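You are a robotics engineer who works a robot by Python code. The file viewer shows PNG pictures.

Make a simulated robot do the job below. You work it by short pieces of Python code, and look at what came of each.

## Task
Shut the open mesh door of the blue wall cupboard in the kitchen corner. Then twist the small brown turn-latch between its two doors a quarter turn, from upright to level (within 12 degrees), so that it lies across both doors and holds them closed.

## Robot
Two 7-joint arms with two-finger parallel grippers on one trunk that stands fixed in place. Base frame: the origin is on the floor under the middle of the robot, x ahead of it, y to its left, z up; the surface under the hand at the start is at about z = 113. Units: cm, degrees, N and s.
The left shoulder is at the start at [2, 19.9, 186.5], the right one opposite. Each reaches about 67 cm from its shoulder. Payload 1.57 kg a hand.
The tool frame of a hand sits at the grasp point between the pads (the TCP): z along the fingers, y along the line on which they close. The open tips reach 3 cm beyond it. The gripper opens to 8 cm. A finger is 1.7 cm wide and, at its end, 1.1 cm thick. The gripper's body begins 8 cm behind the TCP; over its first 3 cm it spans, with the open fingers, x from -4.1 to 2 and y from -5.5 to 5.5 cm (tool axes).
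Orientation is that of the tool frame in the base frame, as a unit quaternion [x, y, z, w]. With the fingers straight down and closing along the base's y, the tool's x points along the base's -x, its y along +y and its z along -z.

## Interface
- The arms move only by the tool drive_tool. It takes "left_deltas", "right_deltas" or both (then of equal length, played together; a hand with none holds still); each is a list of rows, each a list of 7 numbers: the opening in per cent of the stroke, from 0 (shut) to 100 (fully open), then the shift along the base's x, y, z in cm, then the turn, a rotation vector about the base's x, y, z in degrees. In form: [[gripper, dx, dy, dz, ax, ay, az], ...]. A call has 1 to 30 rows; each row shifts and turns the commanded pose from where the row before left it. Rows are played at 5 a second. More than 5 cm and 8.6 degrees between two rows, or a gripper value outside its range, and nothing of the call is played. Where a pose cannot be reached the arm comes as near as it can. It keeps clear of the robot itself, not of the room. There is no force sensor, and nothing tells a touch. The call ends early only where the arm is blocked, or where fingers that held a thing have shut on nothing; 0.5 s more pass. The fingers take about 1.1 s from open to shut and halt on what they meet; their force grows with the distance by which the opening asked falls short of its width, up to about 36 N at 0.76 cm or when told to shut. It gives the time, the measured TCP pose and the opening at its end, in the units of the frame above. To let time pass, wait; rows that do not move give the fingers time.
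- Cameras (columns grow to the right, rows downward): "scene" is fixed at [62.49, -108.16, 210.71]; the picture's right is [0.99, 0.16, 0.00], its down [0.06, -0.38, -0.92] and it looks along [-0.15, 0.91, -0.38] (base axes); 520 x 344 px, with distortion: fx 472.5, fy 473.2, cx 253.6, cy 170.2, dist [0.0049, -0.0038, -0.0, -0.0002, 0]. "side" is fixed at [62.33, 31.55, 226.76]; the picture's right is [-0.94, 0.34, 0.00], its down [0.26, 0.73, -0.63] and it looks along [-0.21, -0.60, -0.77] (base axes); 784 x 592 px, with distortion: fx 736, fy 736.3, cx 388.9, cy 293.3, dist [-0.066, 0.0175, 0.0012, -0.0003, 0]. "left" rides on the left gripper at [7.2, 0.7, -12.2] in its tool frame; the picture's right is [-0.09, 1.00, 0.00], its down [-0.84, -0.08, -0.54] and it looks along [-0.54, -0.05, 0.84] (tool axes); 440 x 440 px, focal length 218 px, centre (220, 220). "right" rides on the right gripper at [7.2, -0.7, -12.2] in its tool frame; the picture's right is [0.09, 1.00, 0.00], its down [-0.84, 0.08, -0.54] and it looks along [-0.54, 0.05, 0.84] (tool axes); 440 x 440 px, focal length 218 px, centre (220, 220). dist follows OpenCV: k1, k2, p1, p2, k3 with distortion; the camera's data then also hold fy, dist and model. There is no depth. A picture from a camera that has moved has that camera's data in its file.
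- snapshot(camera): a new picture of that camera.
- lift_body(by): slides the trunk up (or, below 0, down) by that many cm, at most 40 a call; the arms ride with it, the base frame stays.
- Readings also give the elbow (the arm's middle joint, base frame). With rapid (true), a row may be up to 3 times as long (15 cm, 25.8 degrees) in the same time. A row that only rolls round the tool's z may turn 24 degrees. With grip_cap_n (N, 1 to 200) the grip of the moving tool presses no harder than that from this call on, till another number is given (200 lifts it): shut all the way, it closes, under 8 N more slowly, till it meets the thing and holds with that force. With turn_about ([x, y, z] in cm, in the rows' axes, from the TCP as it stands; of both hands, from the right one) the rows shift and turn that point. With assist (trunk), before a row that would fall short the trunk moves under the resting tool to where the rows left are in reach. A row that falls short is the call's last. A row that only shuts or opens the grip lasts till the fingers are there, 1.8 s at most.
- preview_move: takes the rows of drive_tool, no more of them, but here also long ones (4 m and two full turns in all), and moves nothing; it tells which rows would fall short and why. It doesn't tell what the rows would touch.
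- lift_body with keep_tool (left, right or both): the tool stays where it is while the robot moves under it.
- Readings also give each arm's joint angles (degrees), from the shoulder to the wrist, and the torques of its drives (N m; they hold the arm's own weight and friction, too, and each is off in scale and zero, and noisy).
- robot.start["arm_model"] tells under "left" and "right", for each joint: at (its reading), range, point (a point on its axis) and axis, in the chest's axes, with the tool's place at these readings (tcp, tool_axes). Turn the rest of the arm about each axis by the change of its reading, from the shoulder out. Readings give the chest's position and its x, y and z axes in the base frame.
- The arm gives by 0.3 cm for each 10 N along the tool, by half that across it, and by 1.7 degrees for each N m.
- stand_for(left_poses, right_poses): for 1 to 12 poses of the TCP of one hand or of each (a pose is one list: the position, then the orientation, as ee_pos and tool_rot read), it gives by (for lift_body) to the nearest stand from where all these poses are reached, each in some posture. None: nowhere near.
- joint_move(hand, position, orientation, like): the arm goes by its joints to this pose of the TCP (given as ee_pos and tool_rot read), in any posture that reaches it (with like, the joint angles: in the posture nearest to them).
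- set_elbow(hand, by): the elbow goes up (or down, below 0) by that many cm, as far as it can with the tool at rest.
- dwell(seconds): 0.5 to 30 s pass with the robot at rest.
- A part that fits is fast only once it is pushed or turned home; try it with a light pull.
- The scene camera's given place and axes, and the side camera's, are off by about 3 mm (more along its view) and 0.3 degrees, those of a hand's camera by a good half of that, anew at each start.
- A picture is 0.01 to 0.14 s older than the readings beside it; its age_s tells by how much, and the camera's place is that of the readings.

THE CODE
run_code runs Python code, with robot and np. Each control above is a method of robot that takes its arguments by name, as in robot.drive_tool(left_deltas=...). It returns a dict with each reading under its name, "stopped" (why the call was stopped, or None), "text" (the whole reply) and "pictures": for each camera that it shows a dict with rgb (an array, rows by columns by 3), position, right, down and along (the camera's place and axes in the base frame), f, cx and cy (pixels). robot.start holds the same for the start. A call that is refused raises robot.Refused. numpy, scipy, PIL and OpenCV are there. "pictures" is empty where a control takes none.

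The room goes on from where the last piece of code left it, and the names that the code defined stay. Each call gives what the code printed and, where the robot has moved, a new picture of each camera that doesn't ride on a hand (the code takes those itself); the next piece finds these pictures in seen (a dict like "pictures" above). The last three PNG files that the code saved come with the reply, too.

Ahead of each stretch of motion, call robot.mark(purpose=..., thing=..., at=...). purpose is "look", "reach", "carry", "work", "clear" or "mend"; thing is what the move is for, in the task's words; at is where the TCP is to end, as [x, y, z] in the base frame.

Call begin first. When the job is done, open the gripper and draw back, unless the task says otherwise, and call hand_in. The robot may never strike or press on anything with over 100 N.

Request:
begin()

```text
The code runs in /workdir/runs/start0.
time_s: 0.0
left_ee_pos: [34.56, 4.61, 175.11]
left_tool_rot: [0.0, 1.0, 0.0, -0.001]
left_finger_gap: 7.99
left_joint angles: [92.0, 14.1, -69.8, 85.8, 90.5, -110.8, 72.1]
left_joint torques: [11.79, 0.63, 3.25, 0.95, -0.04, 0.03, 0.01]
left_elbow: [25.77, 23.36, 188.28]
right_ee_pos: [37.52, -25.77, 174.95]
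right_tool_rot: [0.0, 1.0, 0.0, 0.0]
right_finger_gap: 8.0
right_joint angles: [87.3, 47.2, -62.6, 86.0, 86.1, -115.2, 37.5]
right_joint torques: [9.31, 0.95, 4.07, 0.65, 0.04, -0.08, -0.06]
right_elbow: [19.91, -36.16, 186.98]
trunk travel left (down, up): [-124.0, 0.0]
chest position: [-0.0, -0.04, 186.47]
chest axes: [[1.0, 0.0, 0.0], [0.0, 1.0, 0.0], [0.0, 0.0, 1.0]]
at 0 s; pictures: scene, side
```

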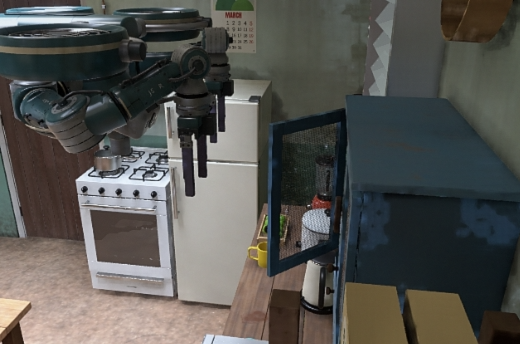

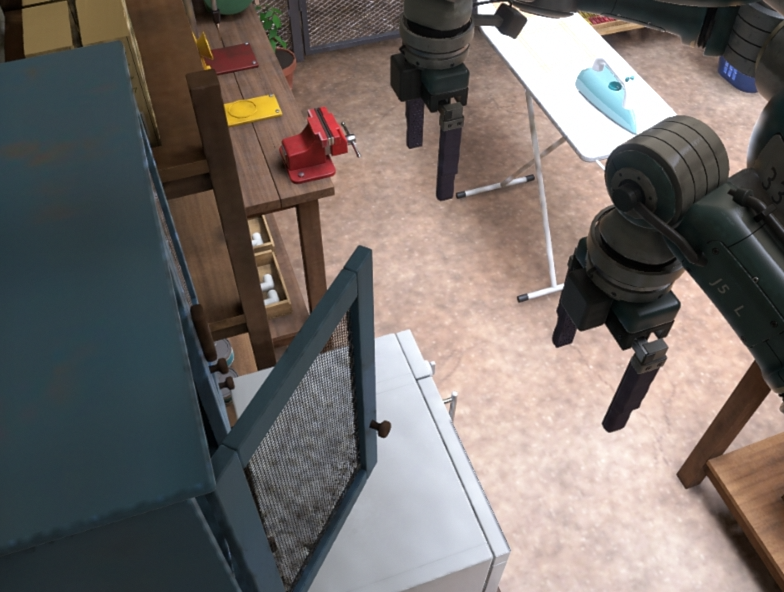

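```python
from PIL import Image
import cv2, json
print(robot.start.keys())
print(robot.start['arm_model'])
P={}
for c in ['scene','side','left','right']:
    r=robot.snapshot(camera=c)
    P[c]=r['pictures'][c]
    print(c,{k:v for k,v in P[c].items() if k!='rgb'})
def save(im,name,s=2,box=None):
    if box: im=im[box[1]:box[3],box[0]:box[2]]
    Image.fromarray(cv2.resize(im,None,fx=s,fy=s,interpolation=cv2.INTER_CUBIC)).save(name)
save(P['scene']['rgb'],'scene.png',5,(230,80,430,310))
save(P['side']['rgb'],'side.png',3,(120,220,440,592))
save(np.hstack([P['left']['rgb'],P['right']['rgb']]),'hands.png',2)
```

```text
dict_keys(['stopped', 'text', 'time_s', 'left_ee_pos', 'left_tool_rot', 'left_finger_gap', 'left_joint angles', 'left_joint torques', 'left_elbow', 'right_ee_pos', 'right_tool_rot', 'right_finger_gap', 'right_joint angles', 'right_joint torques', 'right_elbow', 'trunk travel left (down, up)', 'chest position', 'chest axes', 'pictures', 'arm_model'])
{'left': {'at': [92.0, 14.15, -69.78, 85.76, 90.5, -110.79, 72.09], 'range': [[-66.0, 170.0], [-23.0, 147.0], [-147.0, 147.0], [2.0, 144.0], [-164.0, 164.0], [-115.0, 115.0], [-172.0, 172.0]], 'point': [[2.0, 13.78, 0.0], [2.0, 19.89, 0.0], [8.95, 21.65, 0.24], [25.75, 23.36, 1.74], [30.28, 17.89, 4.26], [34.6, 4.54, 9.59], [34.6, 4.53, 4.09]], 'axis': [[0.0, -1.0, 0.0], [-0.0349, 0.0, 0.9994], [-0.9691, -0.2444, -0.0339], [0.1172, -0.3352, -0.9348], [-0.2882, 0.8893, -0.355], [-0.9513, -0.3081, 0.0005], [0.0005, 0.0002, 1.0]], 'slides': [False, False, False, False, False, False, False], 'tcp': [34.59, 4.53, -11.41], 'tool_axes': [[-1.0, -0.0006, 0.0005], [-0.0006, 1.0, -0.0002], [-0.0005, -0.0002, -1.0]]}, 'right': {'at': [87.33, 47.2, -62.65, 86.01, 86.11, -115.17, 37.49], 'range': [[-66.0, 170.0], [-23.0, 147.0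], [-147.0, 147.0], [2.0, 144.0], [-164.0, 164.0], [-115.0, 115.0], [-172.0, 172.0]], 'point': [[2.0, -13.78, 0.0], [2.0, -19.89, 0.0], [6.87, -25.16, -0.23], [20.0, -35.86, 0.37], [26.72, -34.0, 3.21], [37.5, -25.73, 9.6], [37.5, -25.73, 4.1]], 'axis': [[0.0, -1.0, 0.0], [-0.0466, 0.0, -0.9989], [0.6787, -0.7338, -0.0316], [-0.2954, -0.3122, 0.9029], [0.718, 0.5509, 0.4254], [0.6087, -0.7934, 0.0], [0.0002, 0.0001, -1.0]], 'slides': [False, False, False, False, False, False, False], 'tcp': [37.5, -25.73, -11.4], 'tool_axes': [[-1.0, -0.0001, -0.0002], [-0.0001, 1.0, 0.0001], [0.0002, 0.0001, -1.0]]}}
scene {'position': array([  62.49, -108.16,  210.71]), 'right': array([0.9872, 0.1594, 0.    ]), 'down': array([ 0.0612, -0.3787, -0.9235]), 'along': array([-0.1472,  0.9117, -0.3836]), 'f': 472.5, 'cx': 253.6, 'cy': 170.2, 'fy': 473.2, 'dist': array([ 0.0049, -0.0038, -0.    , -0.0002,  0.    ]), 'model': 'radial', 'age_s': 0.043}
side {'position': array([ 62.33,  31.55, 226.76]), 'right': array([-0.9414,  0.3372,  0.    ]), 'down': array([ 0.2606,  0.7275, -0.6348]), 'along': array([-0.214 , -0.5976, -0.7727]), 'f': 736.0, 'cx': 388.9, 'cy': 293.3, 'fy': 736.3, 'dist': array([-0.066 ,  0.0175,  0.0012, -0.0003,  0.    ]), 'model': 'radial', 'age_s': 0.028}
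left {'position': array([ 27.5 ,   5.36, 187.37]), 'right': array([ 0.0917,  0.9958, -0.0019]), 'down': array([ 0.8373, -0.0761,  0.5414]), 'along': array([ 0.539 , -0.0512, -0.8407]), 'f': 217.7, 'cx': 220.0, 'cy': 220.0, 'age_s': 0.023}
right {'position': array([ 30.33, -26.44, 187.36]), 'right': array([-9.220e-02,  9.957e-01,  5.000e-04]), 'down': array([0.8369, 0.0772, 0.5419]), 'along': array([ 0.5396,  0.0503, -0.8404]), 'f': 217.7, 'cx': 220.0, 'cy': 220.0, 'age_s': 0.039}
at 0 s; pictures: scene.png, side.png, hands.png
```

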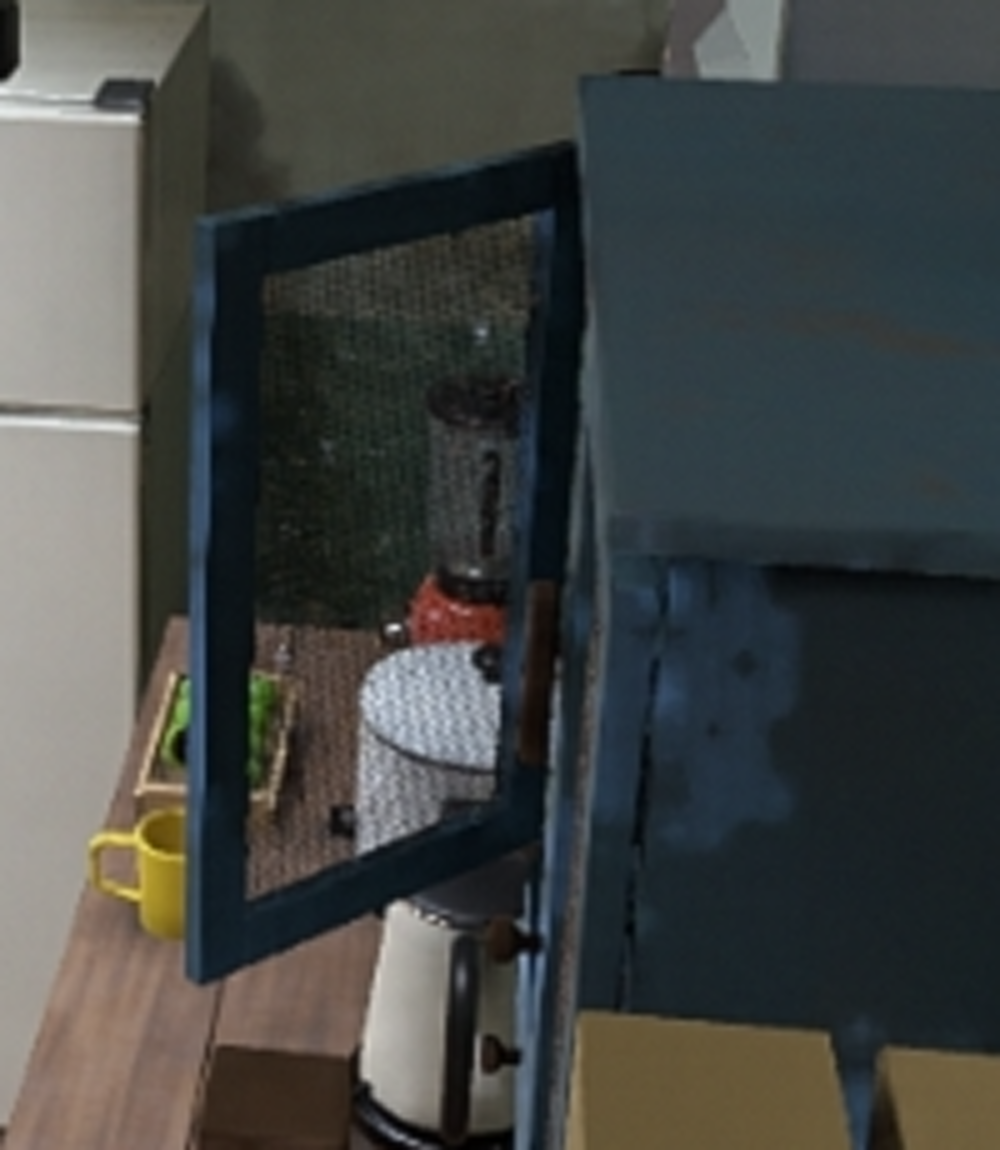

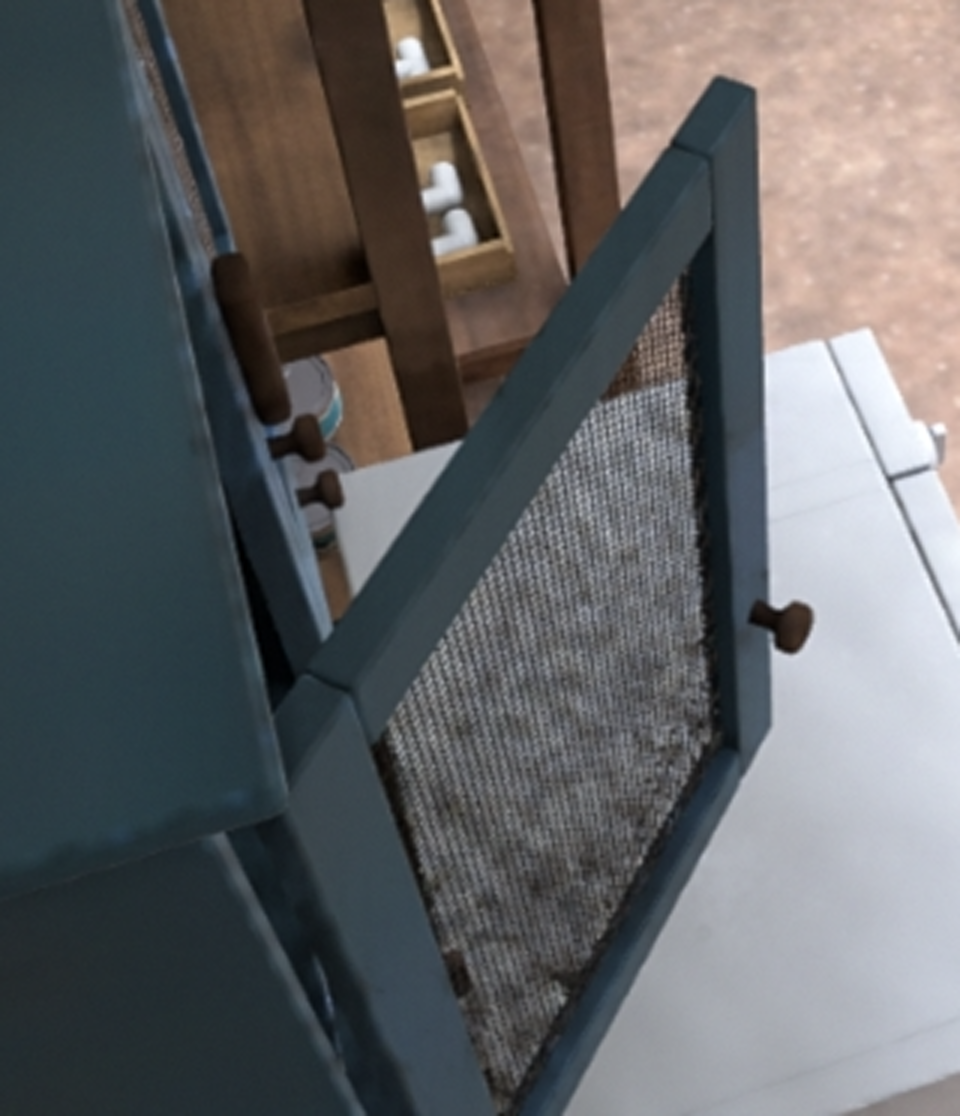

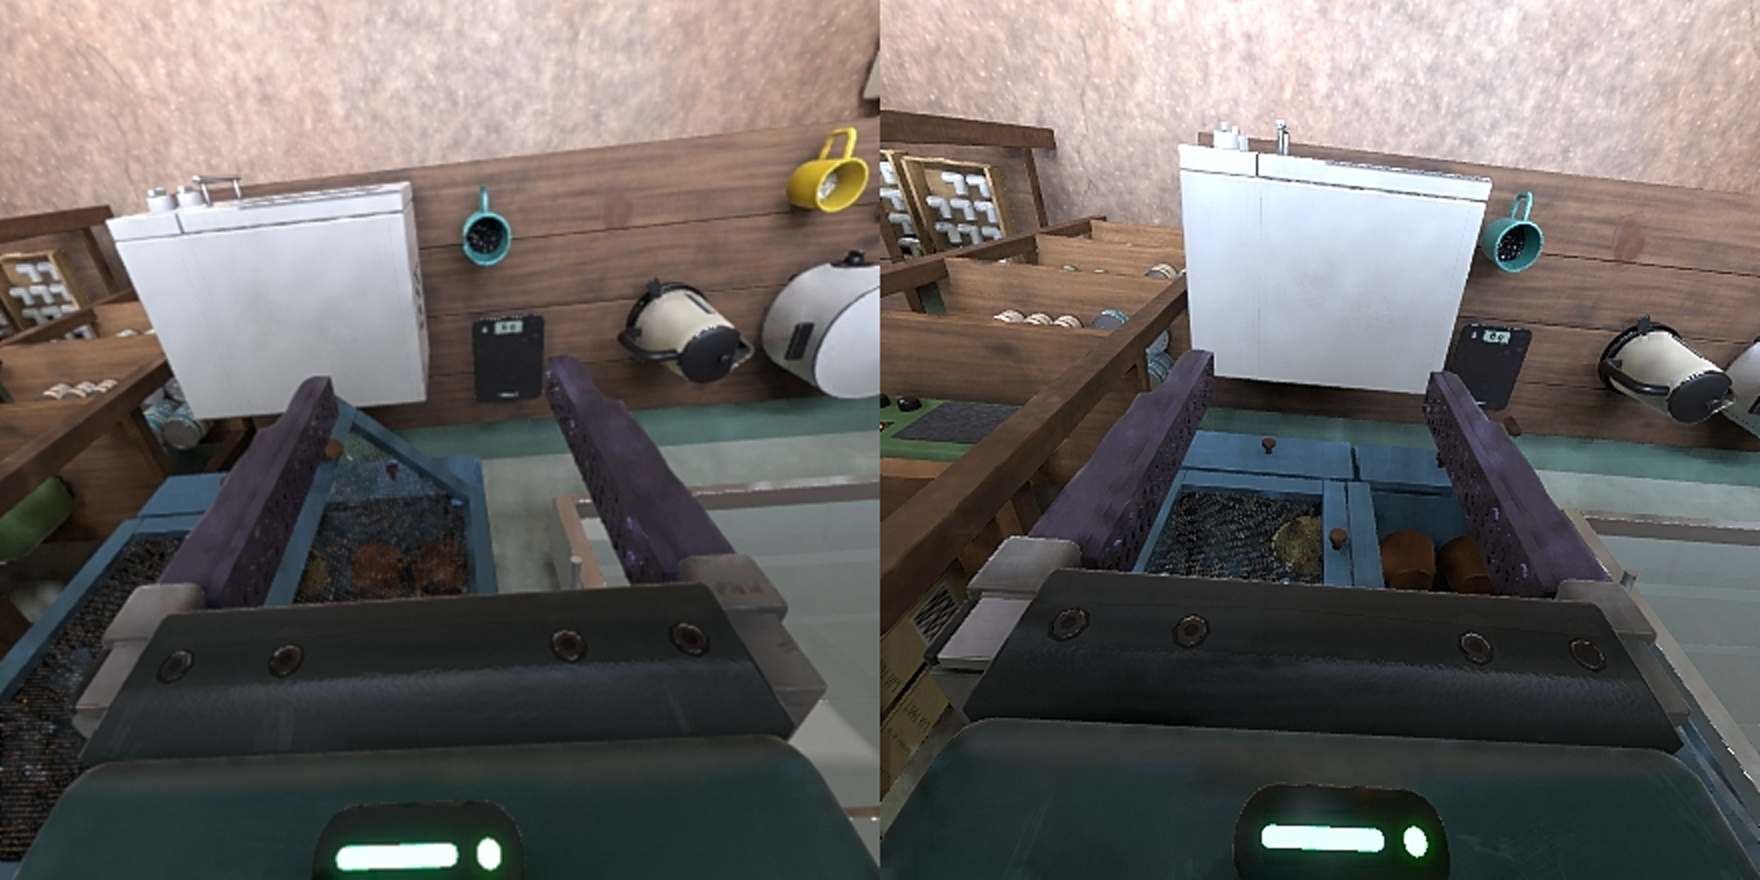

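```python
from scipy.spatial.transform import Rotation as R
def ray(p,uv):
    K=np.array([[p['f'],0,p['cx']],[0,p.get('fy',p['f']),p['cy']],[0,0,1.]])
    d=np.array(p.get('dist',np.zeros(5)),float)
    n=cv2.undistortPoints(np.array([[uv]],float),K,d)[0,0]
    v=n[0]*np.array(p['right'])+n[1]*np.array(p['down'])+np.array(p['along'])
    return np.array(p['position'],float),v/np.linalg.norm(v)
def tri(*obs):
    A=np.zeros((3,3));b=np.zeros(3);rs=[ray(p,uv) for p,uv in obs]
    for o,v in rs:
        M=np.eye(3)-np.outer(v,v);A+=M;b+=M@o
    x=np.linalg.solve(A,b)
    return x.round(2),[round(float(np.linalg.norm(np.cross(x-o,v))),2) for o,v in rs]
def proj(p,X):
    X=np.atleast_2d(X)-p['position']
    c=np.stack([X@p['right'],X@p['down'],X@p['along']],1)
    K=np.array([[p['f'],0,p['cx']],[0,p.get('fy',p['f']),p['cy']],[0,0,1.]])
    return cv2.projectPoints(c,np.zeros(3),np.zeros(3),K,np.array(p.get('dist',np.zeros(5)),float))[0][:,0]
def hit(p,uv,ax,val):
    o,v=ray(p,uv);return (o+v*(val-o[ax])/v[ax]).round(2)
sc=lambda x,y:(P['scene'],(230+(x+.5)/5-.5,80+(y+.5)/5-.5))
sd=lambda x,y:(P['side'],(120+(x+.5)/3-.5,220+(y+.5)/3-.5))
lf=lambda x,y:(P['left'],((x+.5)/2-.5,(y+.5)/2-.5))
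rt=lambda x,y:(P['right'],((x-880+.5)/2-.5,(y+.5)/2-.5))
print('door top outer',tri(sc(197,218),sd(755,90)))
print('door top inner',tri(sc(215,222),sd(720,77)))
print('door bottom outer',tri(sc(187,975),sd(772,727)))
print('latch top',tri(sc(543,582),sd(230,260)))
print('latch bot',tri(sc(532,765),sd(275,418)))
print('knob R',tri(sc(500,940),sd(312,438),rt(1338,538)))
print('drawer knob',tri(sc(490,1053),sd(332,488),rt(1269,443)))
print('knob L',tri(sd(795,627),lf(333,449),rt(1512,427)))
print('top corner left',tri(sc(581,78),sd(287,785)))
print('top corner right',tri(sc(610,520),(P['side'],(122,42))))
save(P['side']['rgb'],'side.png',8,(170,285,270,415))
save(P['scene']['rgb'],'scene.png',10,(310,180,370,300))
save(P['right']['rgb'],'right.png',5,(130,190,340,310))
```

```text
door top outer (array([ 49.63,  -9.17, 180.53]), [0.31, 0.31])
door top inner (array([ 50.48,  -9.9 , 180.61]), [0.35, 0.35])
door bottom outer (array([ 49.64,  -9.16, 140.93]), [0.29, 0.29])
latch top (array([ 65.42, -18.57, 168.42]), [0.27, 0.27])
latch bot (array([ 65.59, -18.19, 159.59]), [0.24, 0.24])
knob R (array([ 64.71, -21.47, 153.04]), [0.27, 0.29, 0.19])
drawer knob (array([ 62.8 , -26.18, 145.79]), [4.26, 2.43, 5.55])
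knob L (array([ 49.2 ,  -6.96, 153.27]), [0.15, 0.18, 0.14])
top corner left (array([ 66.28,   8.61, 183.05]), [0.37, 0.37])
top corner right (array([ 66.08, -45.46, 183.17]), [0.39, 0.39])
at 0 s; pictures: side.png, scene.png, right.png
```

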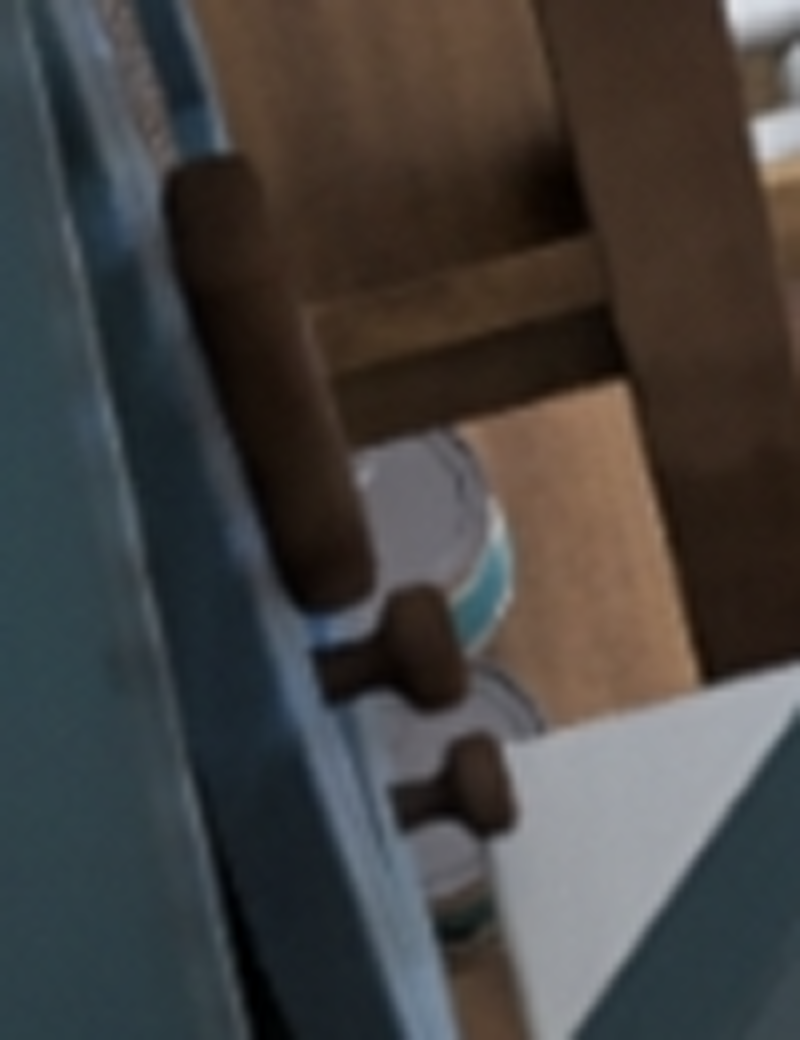

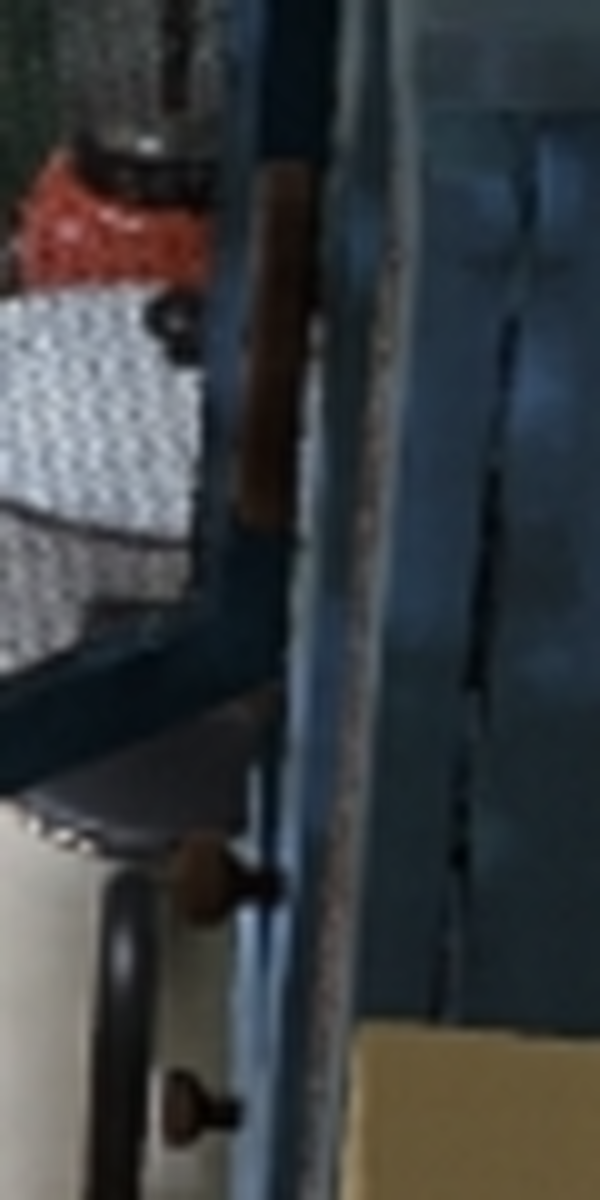

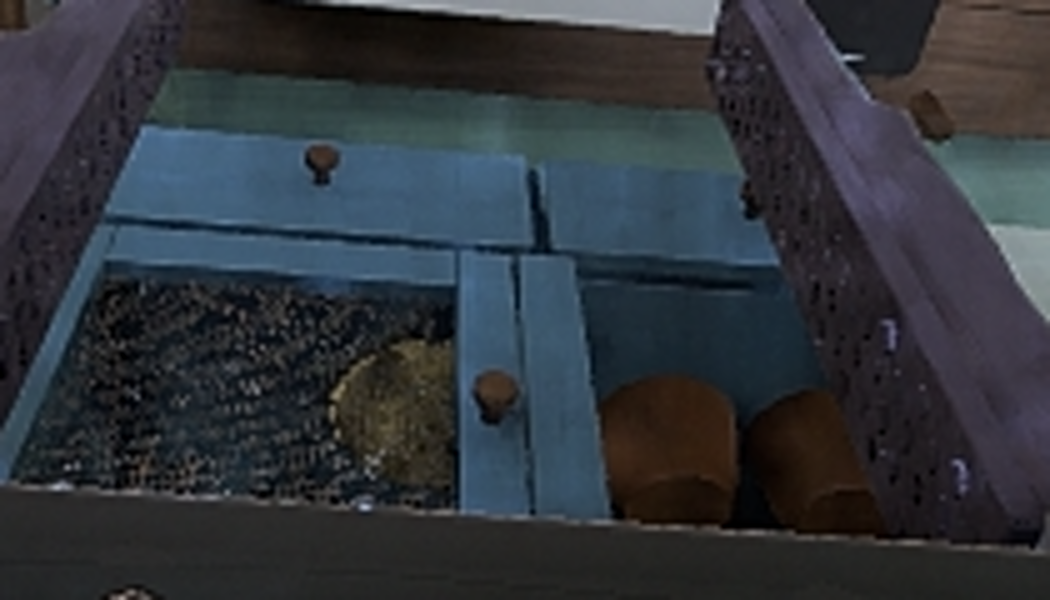

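```python
def cr(p,x0,y0,s): return lambda x,y:(p,(x0+(x+.5)/s-.5,y0+(y+.5)/s-.5))
sd2=cr(P['side'],170,285,8); sc2=cr(P['scene'],310,180,10); rt2=cr(P['right'],130,190,5)
print('knob base',tri(sd2(320,677),sc2(278,886),rt2(493,417)))
print('knob head',tri(sd2(428,646),sc2(200,880),rt2(495,388)))
print('drawer knob base',tri(sd2(395,808),sc2(238,1112),rt2(321,180)))
print('latch top',tri(sd2(213,185),sc2(290,165)))
for n,q in dict(mulL_b=(575,260),mulL_t=(610,515),gap_b=(517,256),gap_t=(532,515),stile_b=(458,252),stile_t=(460,510)).items():
    print(n,hit(*rt2(*q),0,66.7))
for n,q in dict(o1=(755,90),i1=(720,77),o2=(708,157),i2=(672,143),o3=(352,692),i3=(305,672),o4=(289,785)).items():
    print(n,hit(*sd(*q),2,180.55))
for n,q in dict(a=(165,185),b=(250,160),c=(265,215),d=(180,235)).items(): print(n,hit(*sd2(*q),2,168.4))
q0=R.from_quat(robot.start['right_tool_rot'])
qf=R.from_euler('y',-90,degrees=True)*q0
print(qf.as_matrix().round(2),qf.as_quat())
poses=[[44,-11,164,*qf.as_quat()],[63.6,-18.4,164,*qf.as_quat()]]
for s in (90,-90):
    print(robot.stand_for(right_poses=poses+[[63.6,-18.4,164,*(R.from_euler('x',s,degrees=True)*qf).as_quat()]])['text'])
print(robot.preview_move(right_deltas=[[60,6.5,14.8,-11,0,-90,0],[60,19.5,-7.4,0,0,0,0]])['text'])
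```

```text
knob base (array([ 66.32, -21.46, 152.99]), [0.25, 0.25, 0.21])
knob head (array([ 64.65, -21.52, 152.93]), [0.23, 0.26, 0.19])
drawer knob base (array([ 64.17, -26.23, 145.74]), [2.53, 4.25, 5.61])
latch top (array([ 65.49, -18.46, 168.36]), [0.28, 0.28])
mulL_b [ 66.7  -16.31 140.63]
mulL_t [ 66.7  -16.48 157.57]
gap_b [ 66.7  -19.5  140.65]
gap_t [ 66.7  -19.76 157.81]
stile_b [ 66.7  -22.73 140.68]
stile_t [ 66.7  -22.73 157.78]
o1 [ 49.32  -9.24 180.55]
i1 [ 50.1  -10.05 180.55]
o2 [ 51.36  -7.28 180.55]
i2 [ 52.15  -8.11 180.55]
o3 [ 64.22   5.53 180.55]
i3 [ 65.14   4.66 180.55]
o4 [ 66.07   7.34 180.55]
a [ 65.78 -18.61 168.4 ]
b [ 64.68 -18.65 168.4 ]
c [ 64.67 -17.7  168.4 ]
d [ 65.74 -17.75 168.4 ]
[[-0.  0.  1.]
 [ 0.  1.  0.]
 [-1.  0. -0.]] [0.         0.70710678 0.         0.70710678]
by: -20.0
by: -20.0
right hand would fall short: row 1 (row 1: the arm would meet the robot's body; short by 17.7 cm and 82.0 degrees; another posture of the arm reaches the last pose; with assist the robot looks for a place from which the rows are in reach)
at 0 s; pictures: scene, side
```

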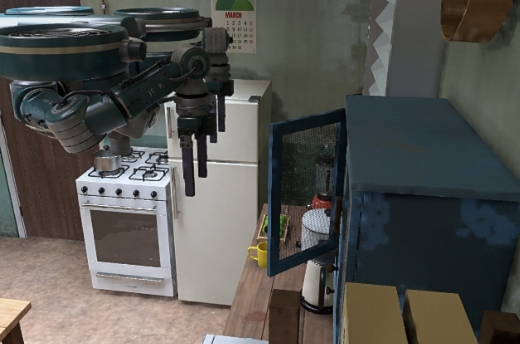

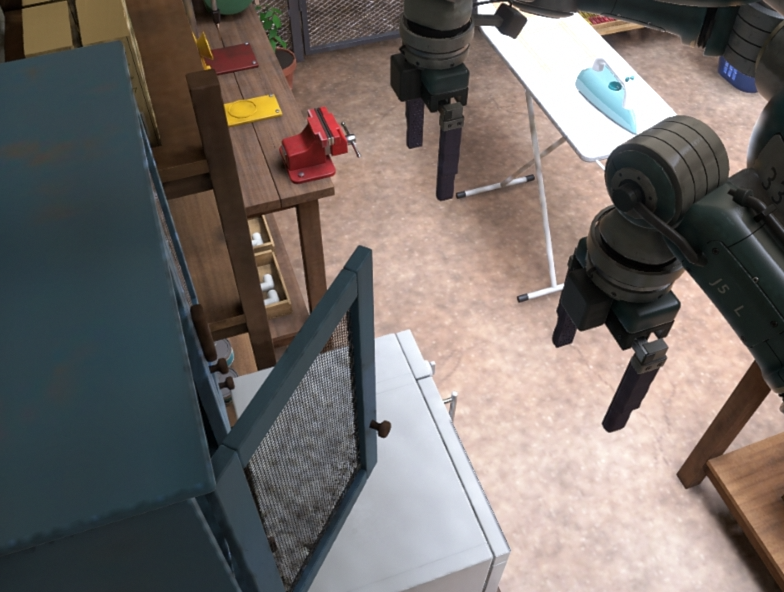

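```python
def pv(rows,hand='right'):
    try: print(np.round(rows,1).tolist(),'->',robot.preview_move(**{hand+'_deltas':rows})['text'])
    except robot.Refused as e: print('refused',e)
pv([[60,0,0,0,0,-20,0]])
pv([[60,6,0,0,0,-45,0]])
pv([[60,6,0,0,0,-90,0]])
pv([[60,6,14,0,0,-90,0]])
pv([[60,6,14,9,0,-90,0],[60,20,-6.5,0,0,0,0],[60,0,0,0,90,0,0]])
pv([[60,6,14,9,0,-90,0],[60,20,-6.5,0,0,0,0],[60,0,0,0,-90,0,0]])
pv([[60,6,14,4,0,-90,0],[60,20,-6.5,0,0,0,0],[60,0,0,0,90,0,0]])
pv([[60,6,14,4,0,-90,0],[60,20,-6.5,0,0,0,0],[60,0,0,0,-90,0,0]])
print(robot.preview_move(right_deltas=[[60,6,14,9,0,-90,0]]))
```

```text
[[60, 0, 0, 0, 0, -20, 0]] -> right hand would fall short: row 1 (row 1: the arm would meet the robot's body; short by 0.0 cm and 18.0 degrees; no clear posture reaches the last pose from here; it does with the tool turned by [10.0, 11.0, 4.0] degrees about the base axes; with assist the robot looks for a place from which the rows are in reach)
[[60, 6, 0, 0, 0, -45, 0]] -> right hand would fall short: row 1 (row 1: the arm would meet the robot's body; short by 5.5 cm and 42.0 degrees; another posture of the arm reaches the last pose; with assist the robot looks for a place from which the rows are in reach)
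[[60, 6, 0, 0, 0, -90, 0]] -> right hand would fall short: row 1 (row 1: the arm would meet the robot's body; short by 5.8 cm and 87.0 degrees; another posture of the arm reaches the last pose; with assist the robot looks for a place from which the rows are in reach)
[[60, 6, 14, 0, 0, -90, 0]] -> right hand would fall short: row 1 (row 1: the arm would meet the robot's body; short by 14.8 cm and 87.0 degrees; another posture of the arm reaches the last pose; with assist the robot looks for a place from which the rows are in reach)
[[60.0, 6.0, 14.0, 9.0, 0.0, -90.0, 0.0], [60.0, 20.0, -6.5, 0.0, 0.0, 0.0, 0.0], [60.0, 0.0, 0.0, 0.0, 90.0, 0.0, 0.0]] -> right hand would fall short: row 1, 2, 3 (row 1: the arm would meet the robot's body; short by 17.5 cm and 89.0 degrees; another posture of the arm reaches the last pose; with assist the robot looks for a place from which the rows are in reach)
[[60.0, 6.0, 14.0, 9.0, 0.0, -90.0, 0.0], [60.0, 20.0, -6.5, 0.0, 0.0, 0.0, 0.0], [60.0, 0.0, 0.0, 0.0, -90.0, 0.0, 0.0]] -> right hand would fall short: row 1, 2, 3 (row 1: the arm would meet the robot's body; short by 17.5 cm and 89.0 degrees; another posture of the arm reaches the last pose; with assist the robot looks for a place from which the rows are in reach)
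[[60.0, 6.0, 14.0, 4.0, 0.0, -90.0, 0.0], [60.0, 20.0, -6.5, 0.0, 0.0, 0.0, 0.0], [60.0, 0.0, 0.0, 0.0, 90.0, 0.0, 0.0]] -> right hand would fall short: row 1, 2, 3 (row 1: the arm would meet the robot's body; short by 15.5 cm and 89.0 degrees; another posture of the arm reaches the last pose; with assist the robot looks for a place from which the rows are in reach)
[[60.0, 6.0, 14.0, 4.0, 0.0, -90.0, 0.0], [60.0, 20.0, -6.5, 0.0, 0.0, 0.0, 0.0], [60.0, 0.0, 0.0, 0.0, -90.0, 0.0, 0.0]] -> right hand would fall short: row 1, 2, 3 (row 1: the arm would meet the robot's body; short by 15.5 cm and 89.0 degrees; another posture of the arm reaches the last pose; with assist the robot looks for a place from which the rows are in reach)
{'stopped': None, 'text': "right hand would fall short: row 1 (row 1: the arm would meet the robot's body; short by 17.5 cm and 89.0 degrees; another posture of the arm reaches the last pose; with assist the robot looks for a place from which the rows are in reach)", 'right hand would fall short': "row 1 (row 1: the arm would meet the robot's body; short by 17.5 cm and 89.0 degrees; another posture of the arm reaches the last pose; with assist the robot looks for a place from which the rows are in reach)", 'pictures': {}}
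at 0 s; pictures: scene, side
```

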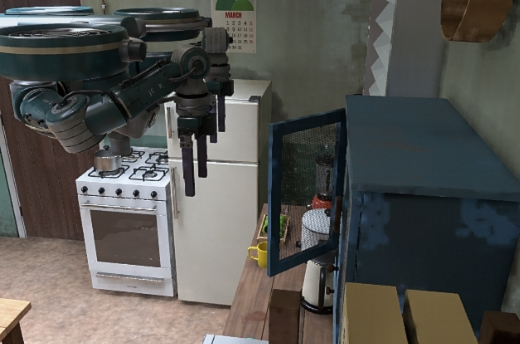

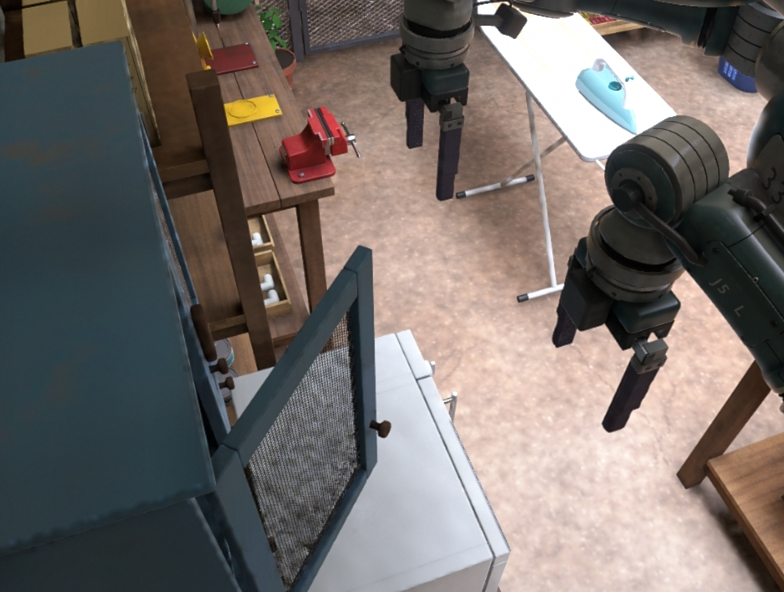

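```python
AM=robot.start['arm_model']
def fk(h,q,zc=186.47):
    m=AM[h];T=np.eye(4);pts=[]
    for i in range(7):
        p=np.array(m['point'][i]);a=np.array(m['axis'][i]);a=a/np.linalg.norm(a)
        pts.append((T@np.r_[p,1])[:3])
        Rm=R.from_rotvec(a*np.radians(q[i]-m['at'][i])).as_matrix()
        E=np.eye(4);E[:3,:3]=Rm;E[:3,3]=p-Rm@p;T=T@E
    off=np.array([0,-.04,zc])
    return (T@np.r_[m['tcp'],1])[:3]+off,R.from_matrix(T[:3,:3]@np.array(m['tool_axes']).T),np.array(pts)+off
def short(rows,hand='right'):
    try: t=robot.preview_move(**{hand+'_deltas':rows})['text']
    except robot.Refused as e: t='refused '+str(e)
    print(np.round(rows,1).tolist(),'->',t[:150])
for r in ([0,0,-10,0,0,0],[5,0,0,0,0,0],[-5,0,0,0,0,0],[0,10,0,0,0,0],[0,-10,0,0,0,0],[0,0,0,0,0,40],[0,0,0,0,0,-40],[0,0,0,20,0,0],[0,0,0,-20,0,0],[0,0,0,0,20,0],[8,0,0,0,-20,0],[8,0,-8,0,-20,0],[21,0,21,0,-90,0],[21,0,5,0,-90,0]):
    short([[60]+r])
for r in ([8,0,0,0,-20,0],[0,0,0,0,-20,0],[12,-8,5,0,-90,0],[16,-6,5,0,-90,0]):
    short([[60]+r],'left')
save(P['scene']['rgb'],'scene.png',4,(0,0,280,220))
```

```text
[[60, 0, 0, -10, 0, 0, 0]] -> every row is in reach
[[60, 5, 0, 0, 0, 0, 0]] -> every row is in reach
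[[60, -5, 0, 0, 0, 0, 0]] -> right hand would fall short: row 1 (row 1: the arm would meet the robot's body; short by 4.5 cm and 0.0 degrees; no clear posture reaches the last pos
[[60, 0, 10, 0, 0, 0, 0]] -> every row is in reach
[[60, 0, -10, 0, 0, 0, 0]] -> every row is in reach
[[60, 0, 0, 0, 0, 0, 40]] -> every row is in reach
[[60, 0, 0, 0, 0, 0, -40]] -> every row is in reach
[[60, 0, 0, 0, 20, 0, 0]] -> every row is in reach
[[60, 0, 0, 0, -20, 0, 0]] -> right hand would fall short: row 1 (row 1: the arm would meet the robot's body; short by 0.0 cm and 18.0 degrees; no clear posture reaches the last po
[[60, 0, 0, 0, 0, 20, 0]] -> right hand would fall short: row 1 (row 1: the arm would meet the robot's body; short by 0.0 cm and 16.0 degrees; no clear posture reaches the last po
[[60, 8, 0, 0, 0, -20, 0]] -> every row is in reach
[[60, 8, 0, -8, 0, -20, 0]] -> every row is in reach
[[60, 21, 0, 21, 0, -90, 0]] -> right hand would fall short: row 1 (row 1: the arm would meet the robot's body; short by 29.4 cm and 89.0 degrees; another posture of the arm reaches 
[[60, 21, 0, 5, 0, -90, 0]] -> every row is in reach
[[60, 8, 0, 0, 0, -20, 0]] -> every row is in reach
[[60, 0, 0, 0, 0, -20, 0]] -> every row is in reach
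[[60, 12, -8, 5, 0, -90, 0]] -> every row is in reach
[[60, 16, -6, 5, 0, -90, 0]] -> every row is in reach
at 0 s; pictures: scene, side, scene.png
```

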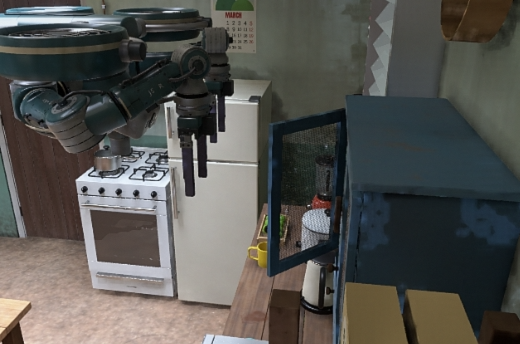

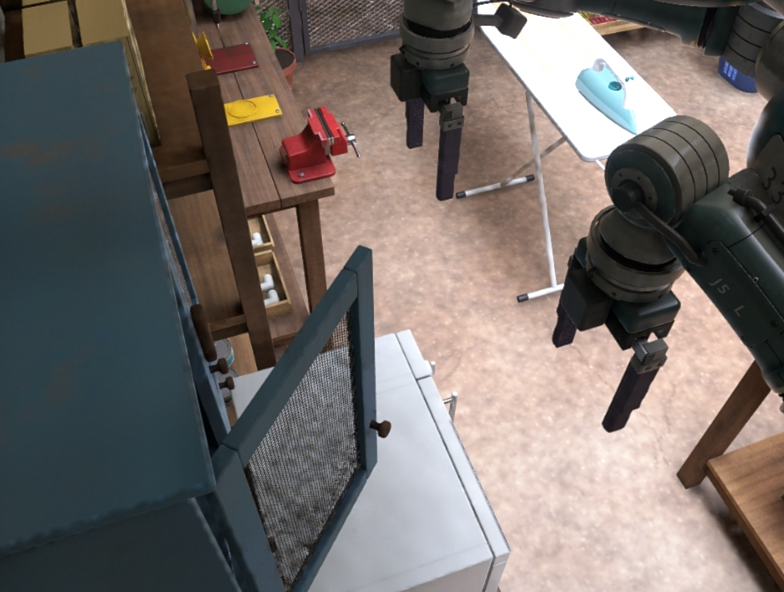

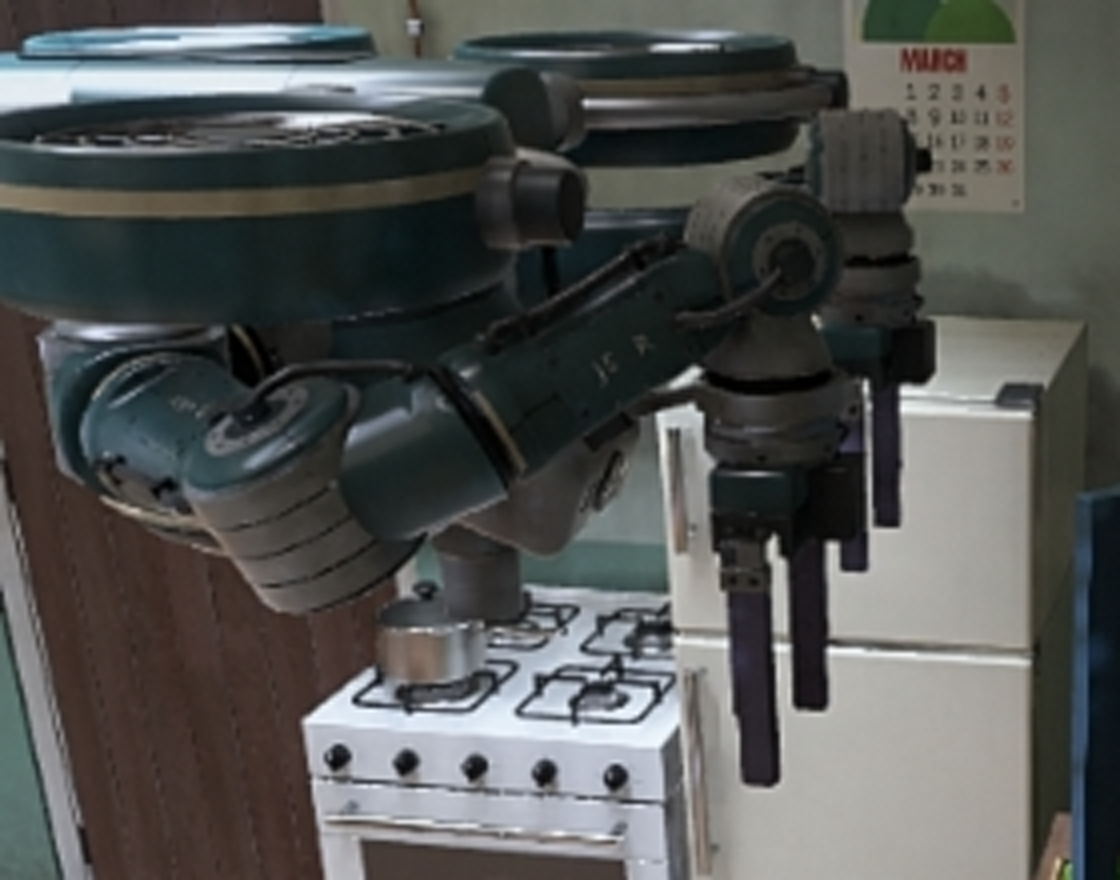

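```python
H=np.array([66.3,7.1])
def bez(pts,t):
    pts=[np.array(p,float) for p in pts]
    while len(pts)>1: pts=[a*(1-t)+b*t for a,b in zip(pts,pts[1:])]
    return pts[0]
def torows(p0,r0,way):
    rows=[];p=np.array(p0,float);r=r0
    for g,pp,rr in way:
        rows.append([float(g),*(np.array(pp)-p),*(rr*r.inv()).as_rotvec(degrees=True)]);p=np.array(pp,float);r=rr
    return [[float(x) for x in r] for r in rows]
def approach(p0,r0,zt,n=16):
    p0=np.array(p0,float);way=[];rv=(qf*r0.inv()).as_rotvec()
    for i in range(1,n+1):
        u=i/n;t=0.5*u+0.5*(3*u*u-2*u**3)
        way.append((100-25*t,bez([p0,p0+[5,2,-4],[41,-11.5,zt-.5],[44.3,-11,zt]],t),R.from_rotvec(rv*t)*r0))
    return way
p0=robot.start['right_ee_pos']
for L in (10,12,15):
  for s in (90,-90):
    zt=164+L
    way=approach(p0,q0,zt)
    for th in (45,35,25,15,7,0):
        c=H+22.2*np.array([-np.sin(np.radians(th)),-np.cos(np.radians(th))])
        way.append((75,[c[0]-3,c[1]-3,zt],qf))
    way.append((75,way[-1][1],R.from_euler('x',s,degrees=True)*qf))
    print(L,s,robot.preview_move(right_deltas=torows(p0,q0,way))['text'])
print(np.round(torows(p0,q0,approach(p0,q0,176)),1))
```

```text
10 90 every row is in reach
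10 -90 every row is in reach
12 90 right hand would fall short: row 6, 7, 8, 9, 10, 11, 12, 13, 14, 15, 16, 17, 18 (row 6: the arm would meet the robot's body; short by 1.4 cm and 7.0 degrees; another posture of the arm reaches the last pose; with assist the robot looks for a place from which the rows are in reach)
12 -90 right hand would fall short: row 6, 7, 8, 9, 10, 11, 12, 13, 14, 15, 16, 17, 18 (row 6: the arm would meet the robot's body; short by 1.4 cm and 7.0 degrees; another posture of the arm reaches the last pose; with assist the robot looks for a place from which the rows are in reach)
15 90 right hand would fall short: row 5, 6, 7, 8, 9, 10, 11, 12, 13, 14, 15, 16, 17, 18, 19 (row 5: the arm would meet the robot's body; short by 1.2 cm and 6.0 degrees; another posture of the arm reaches the last pose; with assist the robot looks for a place from which the rows are in reach)
15 -90 right hand would fall short: row 5, 6, 7, 8, 9, 10, 11, 12, 13, 14, 15, 16, 17, 18, 19 (row 5: the arm would meet the robot's body; short by 1.2 cm and 6.0 degrees; another posture of the arm reaches the last pose; with assist the robot looks for a place from which the rows are in reach)
[[99.1  0.5  0.3 -0.4  0.  -3.3  0. ]
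 [97.9  0.6  0.4 -0.4  0.  -4.2  0. ]
 [96.5  0.6  0.7 -0.4  0.  -5.   0. ]
 [94.9  0.6  0.9 -0.3  0.  -5.7  0. ]
 [93.2  0.5  1.2 -0.1  0.  -6.2  0. ]
 [91.4  0.5  1.4  0.   0.  -6.6  0. ]
 [89.4  0.4  1.5  0.2  0.  -6.9  0. ]
 [87.5  0.3  1.6  0.3  0.  -7.   0. ]
 [85.6  0.3  1.6  0.4  0.  -7.   0. ]
 [83.6  0.3  1.4  0.4  0.  -6.9  0. ]
 [81.8  0.3  1.2  0.4  0.  -6.6  0. ]
 [80.1  0.3  1.   0.4  0.  -6.2  0. ]
 [78.5  0.4  0.7  0.3  0.  -5.7  0. ]
 [77.1  0.4  0.5  0.2  0.  -5.   0. ]
 [75.9  0.4  0.3  0.1  0.  -4.2  0. ]
 [75.   0.3  0.1  0.1  0.  -3.3  0. ]]
at 0 s; pictures: scene, side
```

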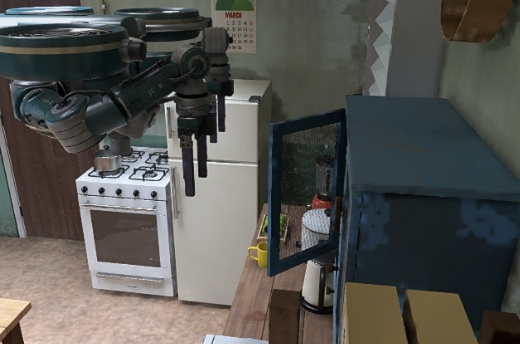

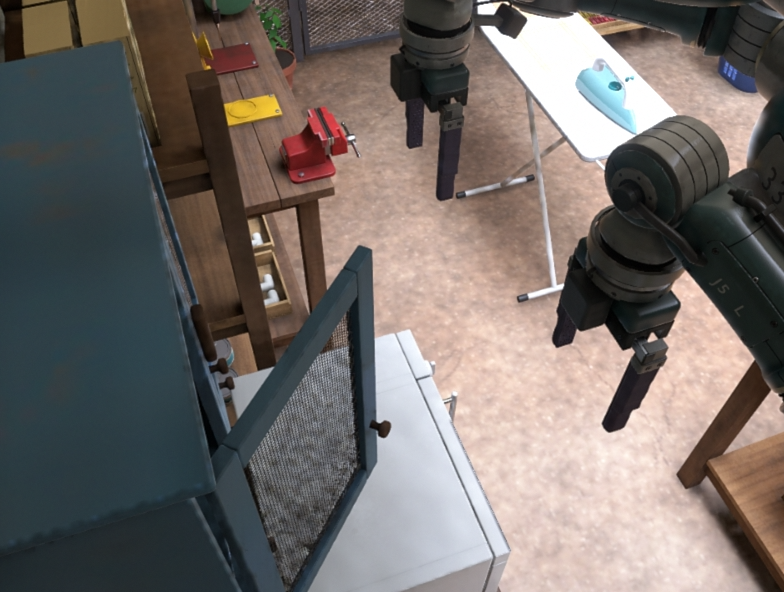

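```python
def approach(p0,r0,zt,n=15):
    p0=np.array(p0,float);way=[];rv=(qf*r0.inv()).as_rotvec()
    for i in range(1,n+1):
        u=i/n;t=0.5*u+0.5*(3*u*u-2*u**3)
        way.append((100-25*t,bez([p0,p0+[7,1,-5],[43,-12,zt-1.5],[44.5,-11,zt]],t),R.from_rotvec(rv*t)*r0))
    return way
for L in (9,10,12):
    way=approach(p0,q0,164+L)
    print(L,robot.preview_move(right_deltas=torows(p0,q0,way))['text'])
print(np.round([w[1] for w in approach(p0,q0,174)],1))
```

```text
9 every row is in reach
10 every row is in reach
12 every row is in reach
[[ 38.3 -25.6 174.4]
 [ 39.2 -25.2 173.8]
 [ 40.2 -24.6 173.2]
 [ 41.  -23.6 172.6]
 [ 41.8 -22.4 172.3]
 [ 42.4 -20.9 172.1]
 [ 42.9 -19.2 172. ]
 [ 43.2 -17.5 172.1]
 [ 43.5 -15.9 172.3]
 [ 43.7 -14.4 172.6]
 [ 43.8 -13.1 172.9]
 [ 44.  -12.2 173.3]
 [ 44.2 -11.5 173.6]
 [ 44.3 -11.2 173.8]
 [ 44.5 -11.  174. ]]
at 0 s; pictures: scene, side
```

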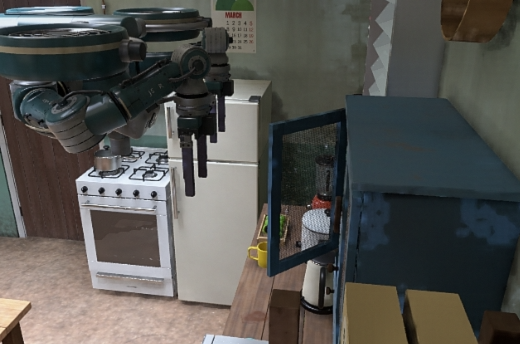

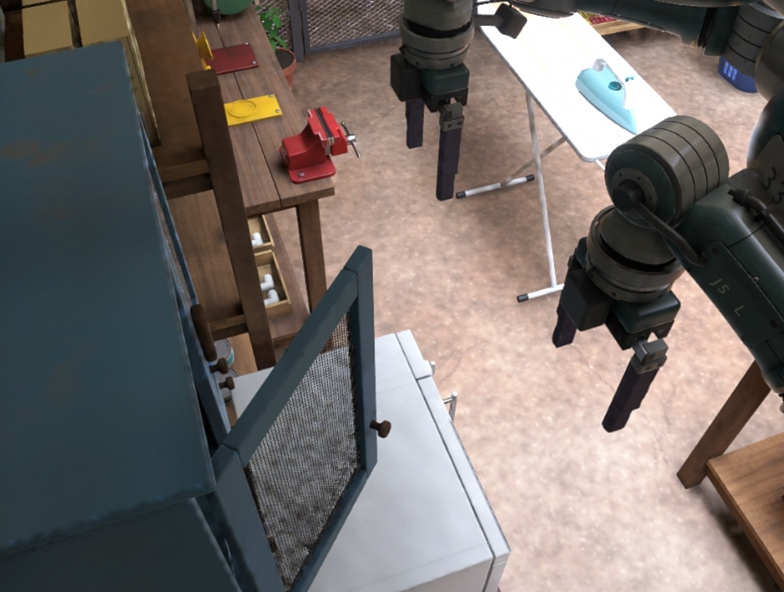

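```python
robot.mark(purpose='reach',thing='open mesh door of the blue wall cupboard',at=[44.5,-11,164])
r=robot.lift_body(by=-10)
print(r['text'])
rows=torows(r['right_ee_pos'],R.from_quat(r['right_tool_rot']),approach(r['right_ee_pos'],R.from_quat(r['right_tool_rot']),164))
t=robot.preview_move(right_deltas=rows)['text'];print(t)
if t.startswith('every'):
    r=robot.drive_tool(right_deltas=rows);print(r['text'])
A={c:robot.snapshot(camera=c)['pictures'][c] for c in ['scene','side','left','right']}
save(A['right']['rgb'],'right.png',2.5)
```

```text
time_s: 1.8
left_ee_pos: [34.56, 4.55, 165.12]
left_tool_rot: [0.0, 1.0, 0.0, -0.001]
left_finger_gap: 7.99
left_joint angles: [91.6, 14.1, -69.5, 85.8, 90.1, -111.0, 72.0]
left_joint torques: [11.32, 1.01, 2.95, 1.32, -0.13, 0.1, 0.03]
left_elbow: [25.67, 23.36, 178.61]
right_ee_pos: [37.65, -25.76, 165.16]
right_tool_rot: [0.0, 1.0, 0.0, 0.0]
right_finger_gap: 8.0
right_joint angles: [86.8, 47.1, -62.1, 86.2, 85.8, -115.3, 37.5]
right_joint torques: [8.26, 1.05, 3.61, 0.86, -0.04, 0.04, -0.07]
right_elbow: [19.86, -35.87, 176.89]
trunk travel left (down, up): [-114.0, 10.0]
chest position: [-0.03, -0.03, 176.68]
chest axes: [[1.0, 0.0, 0.0], [0.0, 1.0, 0.0], [0.0, 0.0, 1.0]]
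every row is in reach
time_s: 5.3
left_ee_pos: [34.56, 4.61, 165.11]
left_tool_rot: [0.0, 1.0, 0.0, -0.001]
left_finger_gap: 7.99
left_joint angles: [91.9, 14.2, -69.8, 85.8, 90.4, -110.7, 72.1]
left_joint torques: [11.04, 1.02, 3.08, 1.19, -0.1, 0.1, 0.03]
left_elbow: [25.71, 23.49, 177.91]
right_ee_pos: [44.34, -10.95, 163.94]
right_tool_rot: [-0.001, 0.707, 0.001, 0.707]
right_finger_gap: 6.14
right_joint angles: [60.7, 38.4, -91.2, 123.8, -30.0, -86.5, 93.1]
right_joint torques: [7.06, 0.95, 3.97, 2.14, -0.84, -0.1, -0.05]
right_elbow: [19.66, -32.4, 166.66]
right joints allow a turn about the tool's z of: [160.0, -150.0]
trunk travel left (down, up): [-114.0, 10.0]
chest position: [0.05, 0.02, 176.62]
chest axes: [[1.0, 0.0, 0.0], [0.0, 1.0, 0.0], [0.0, 0.0, 1.0]]
at 5 s; pictures: scene, side, right.png
```

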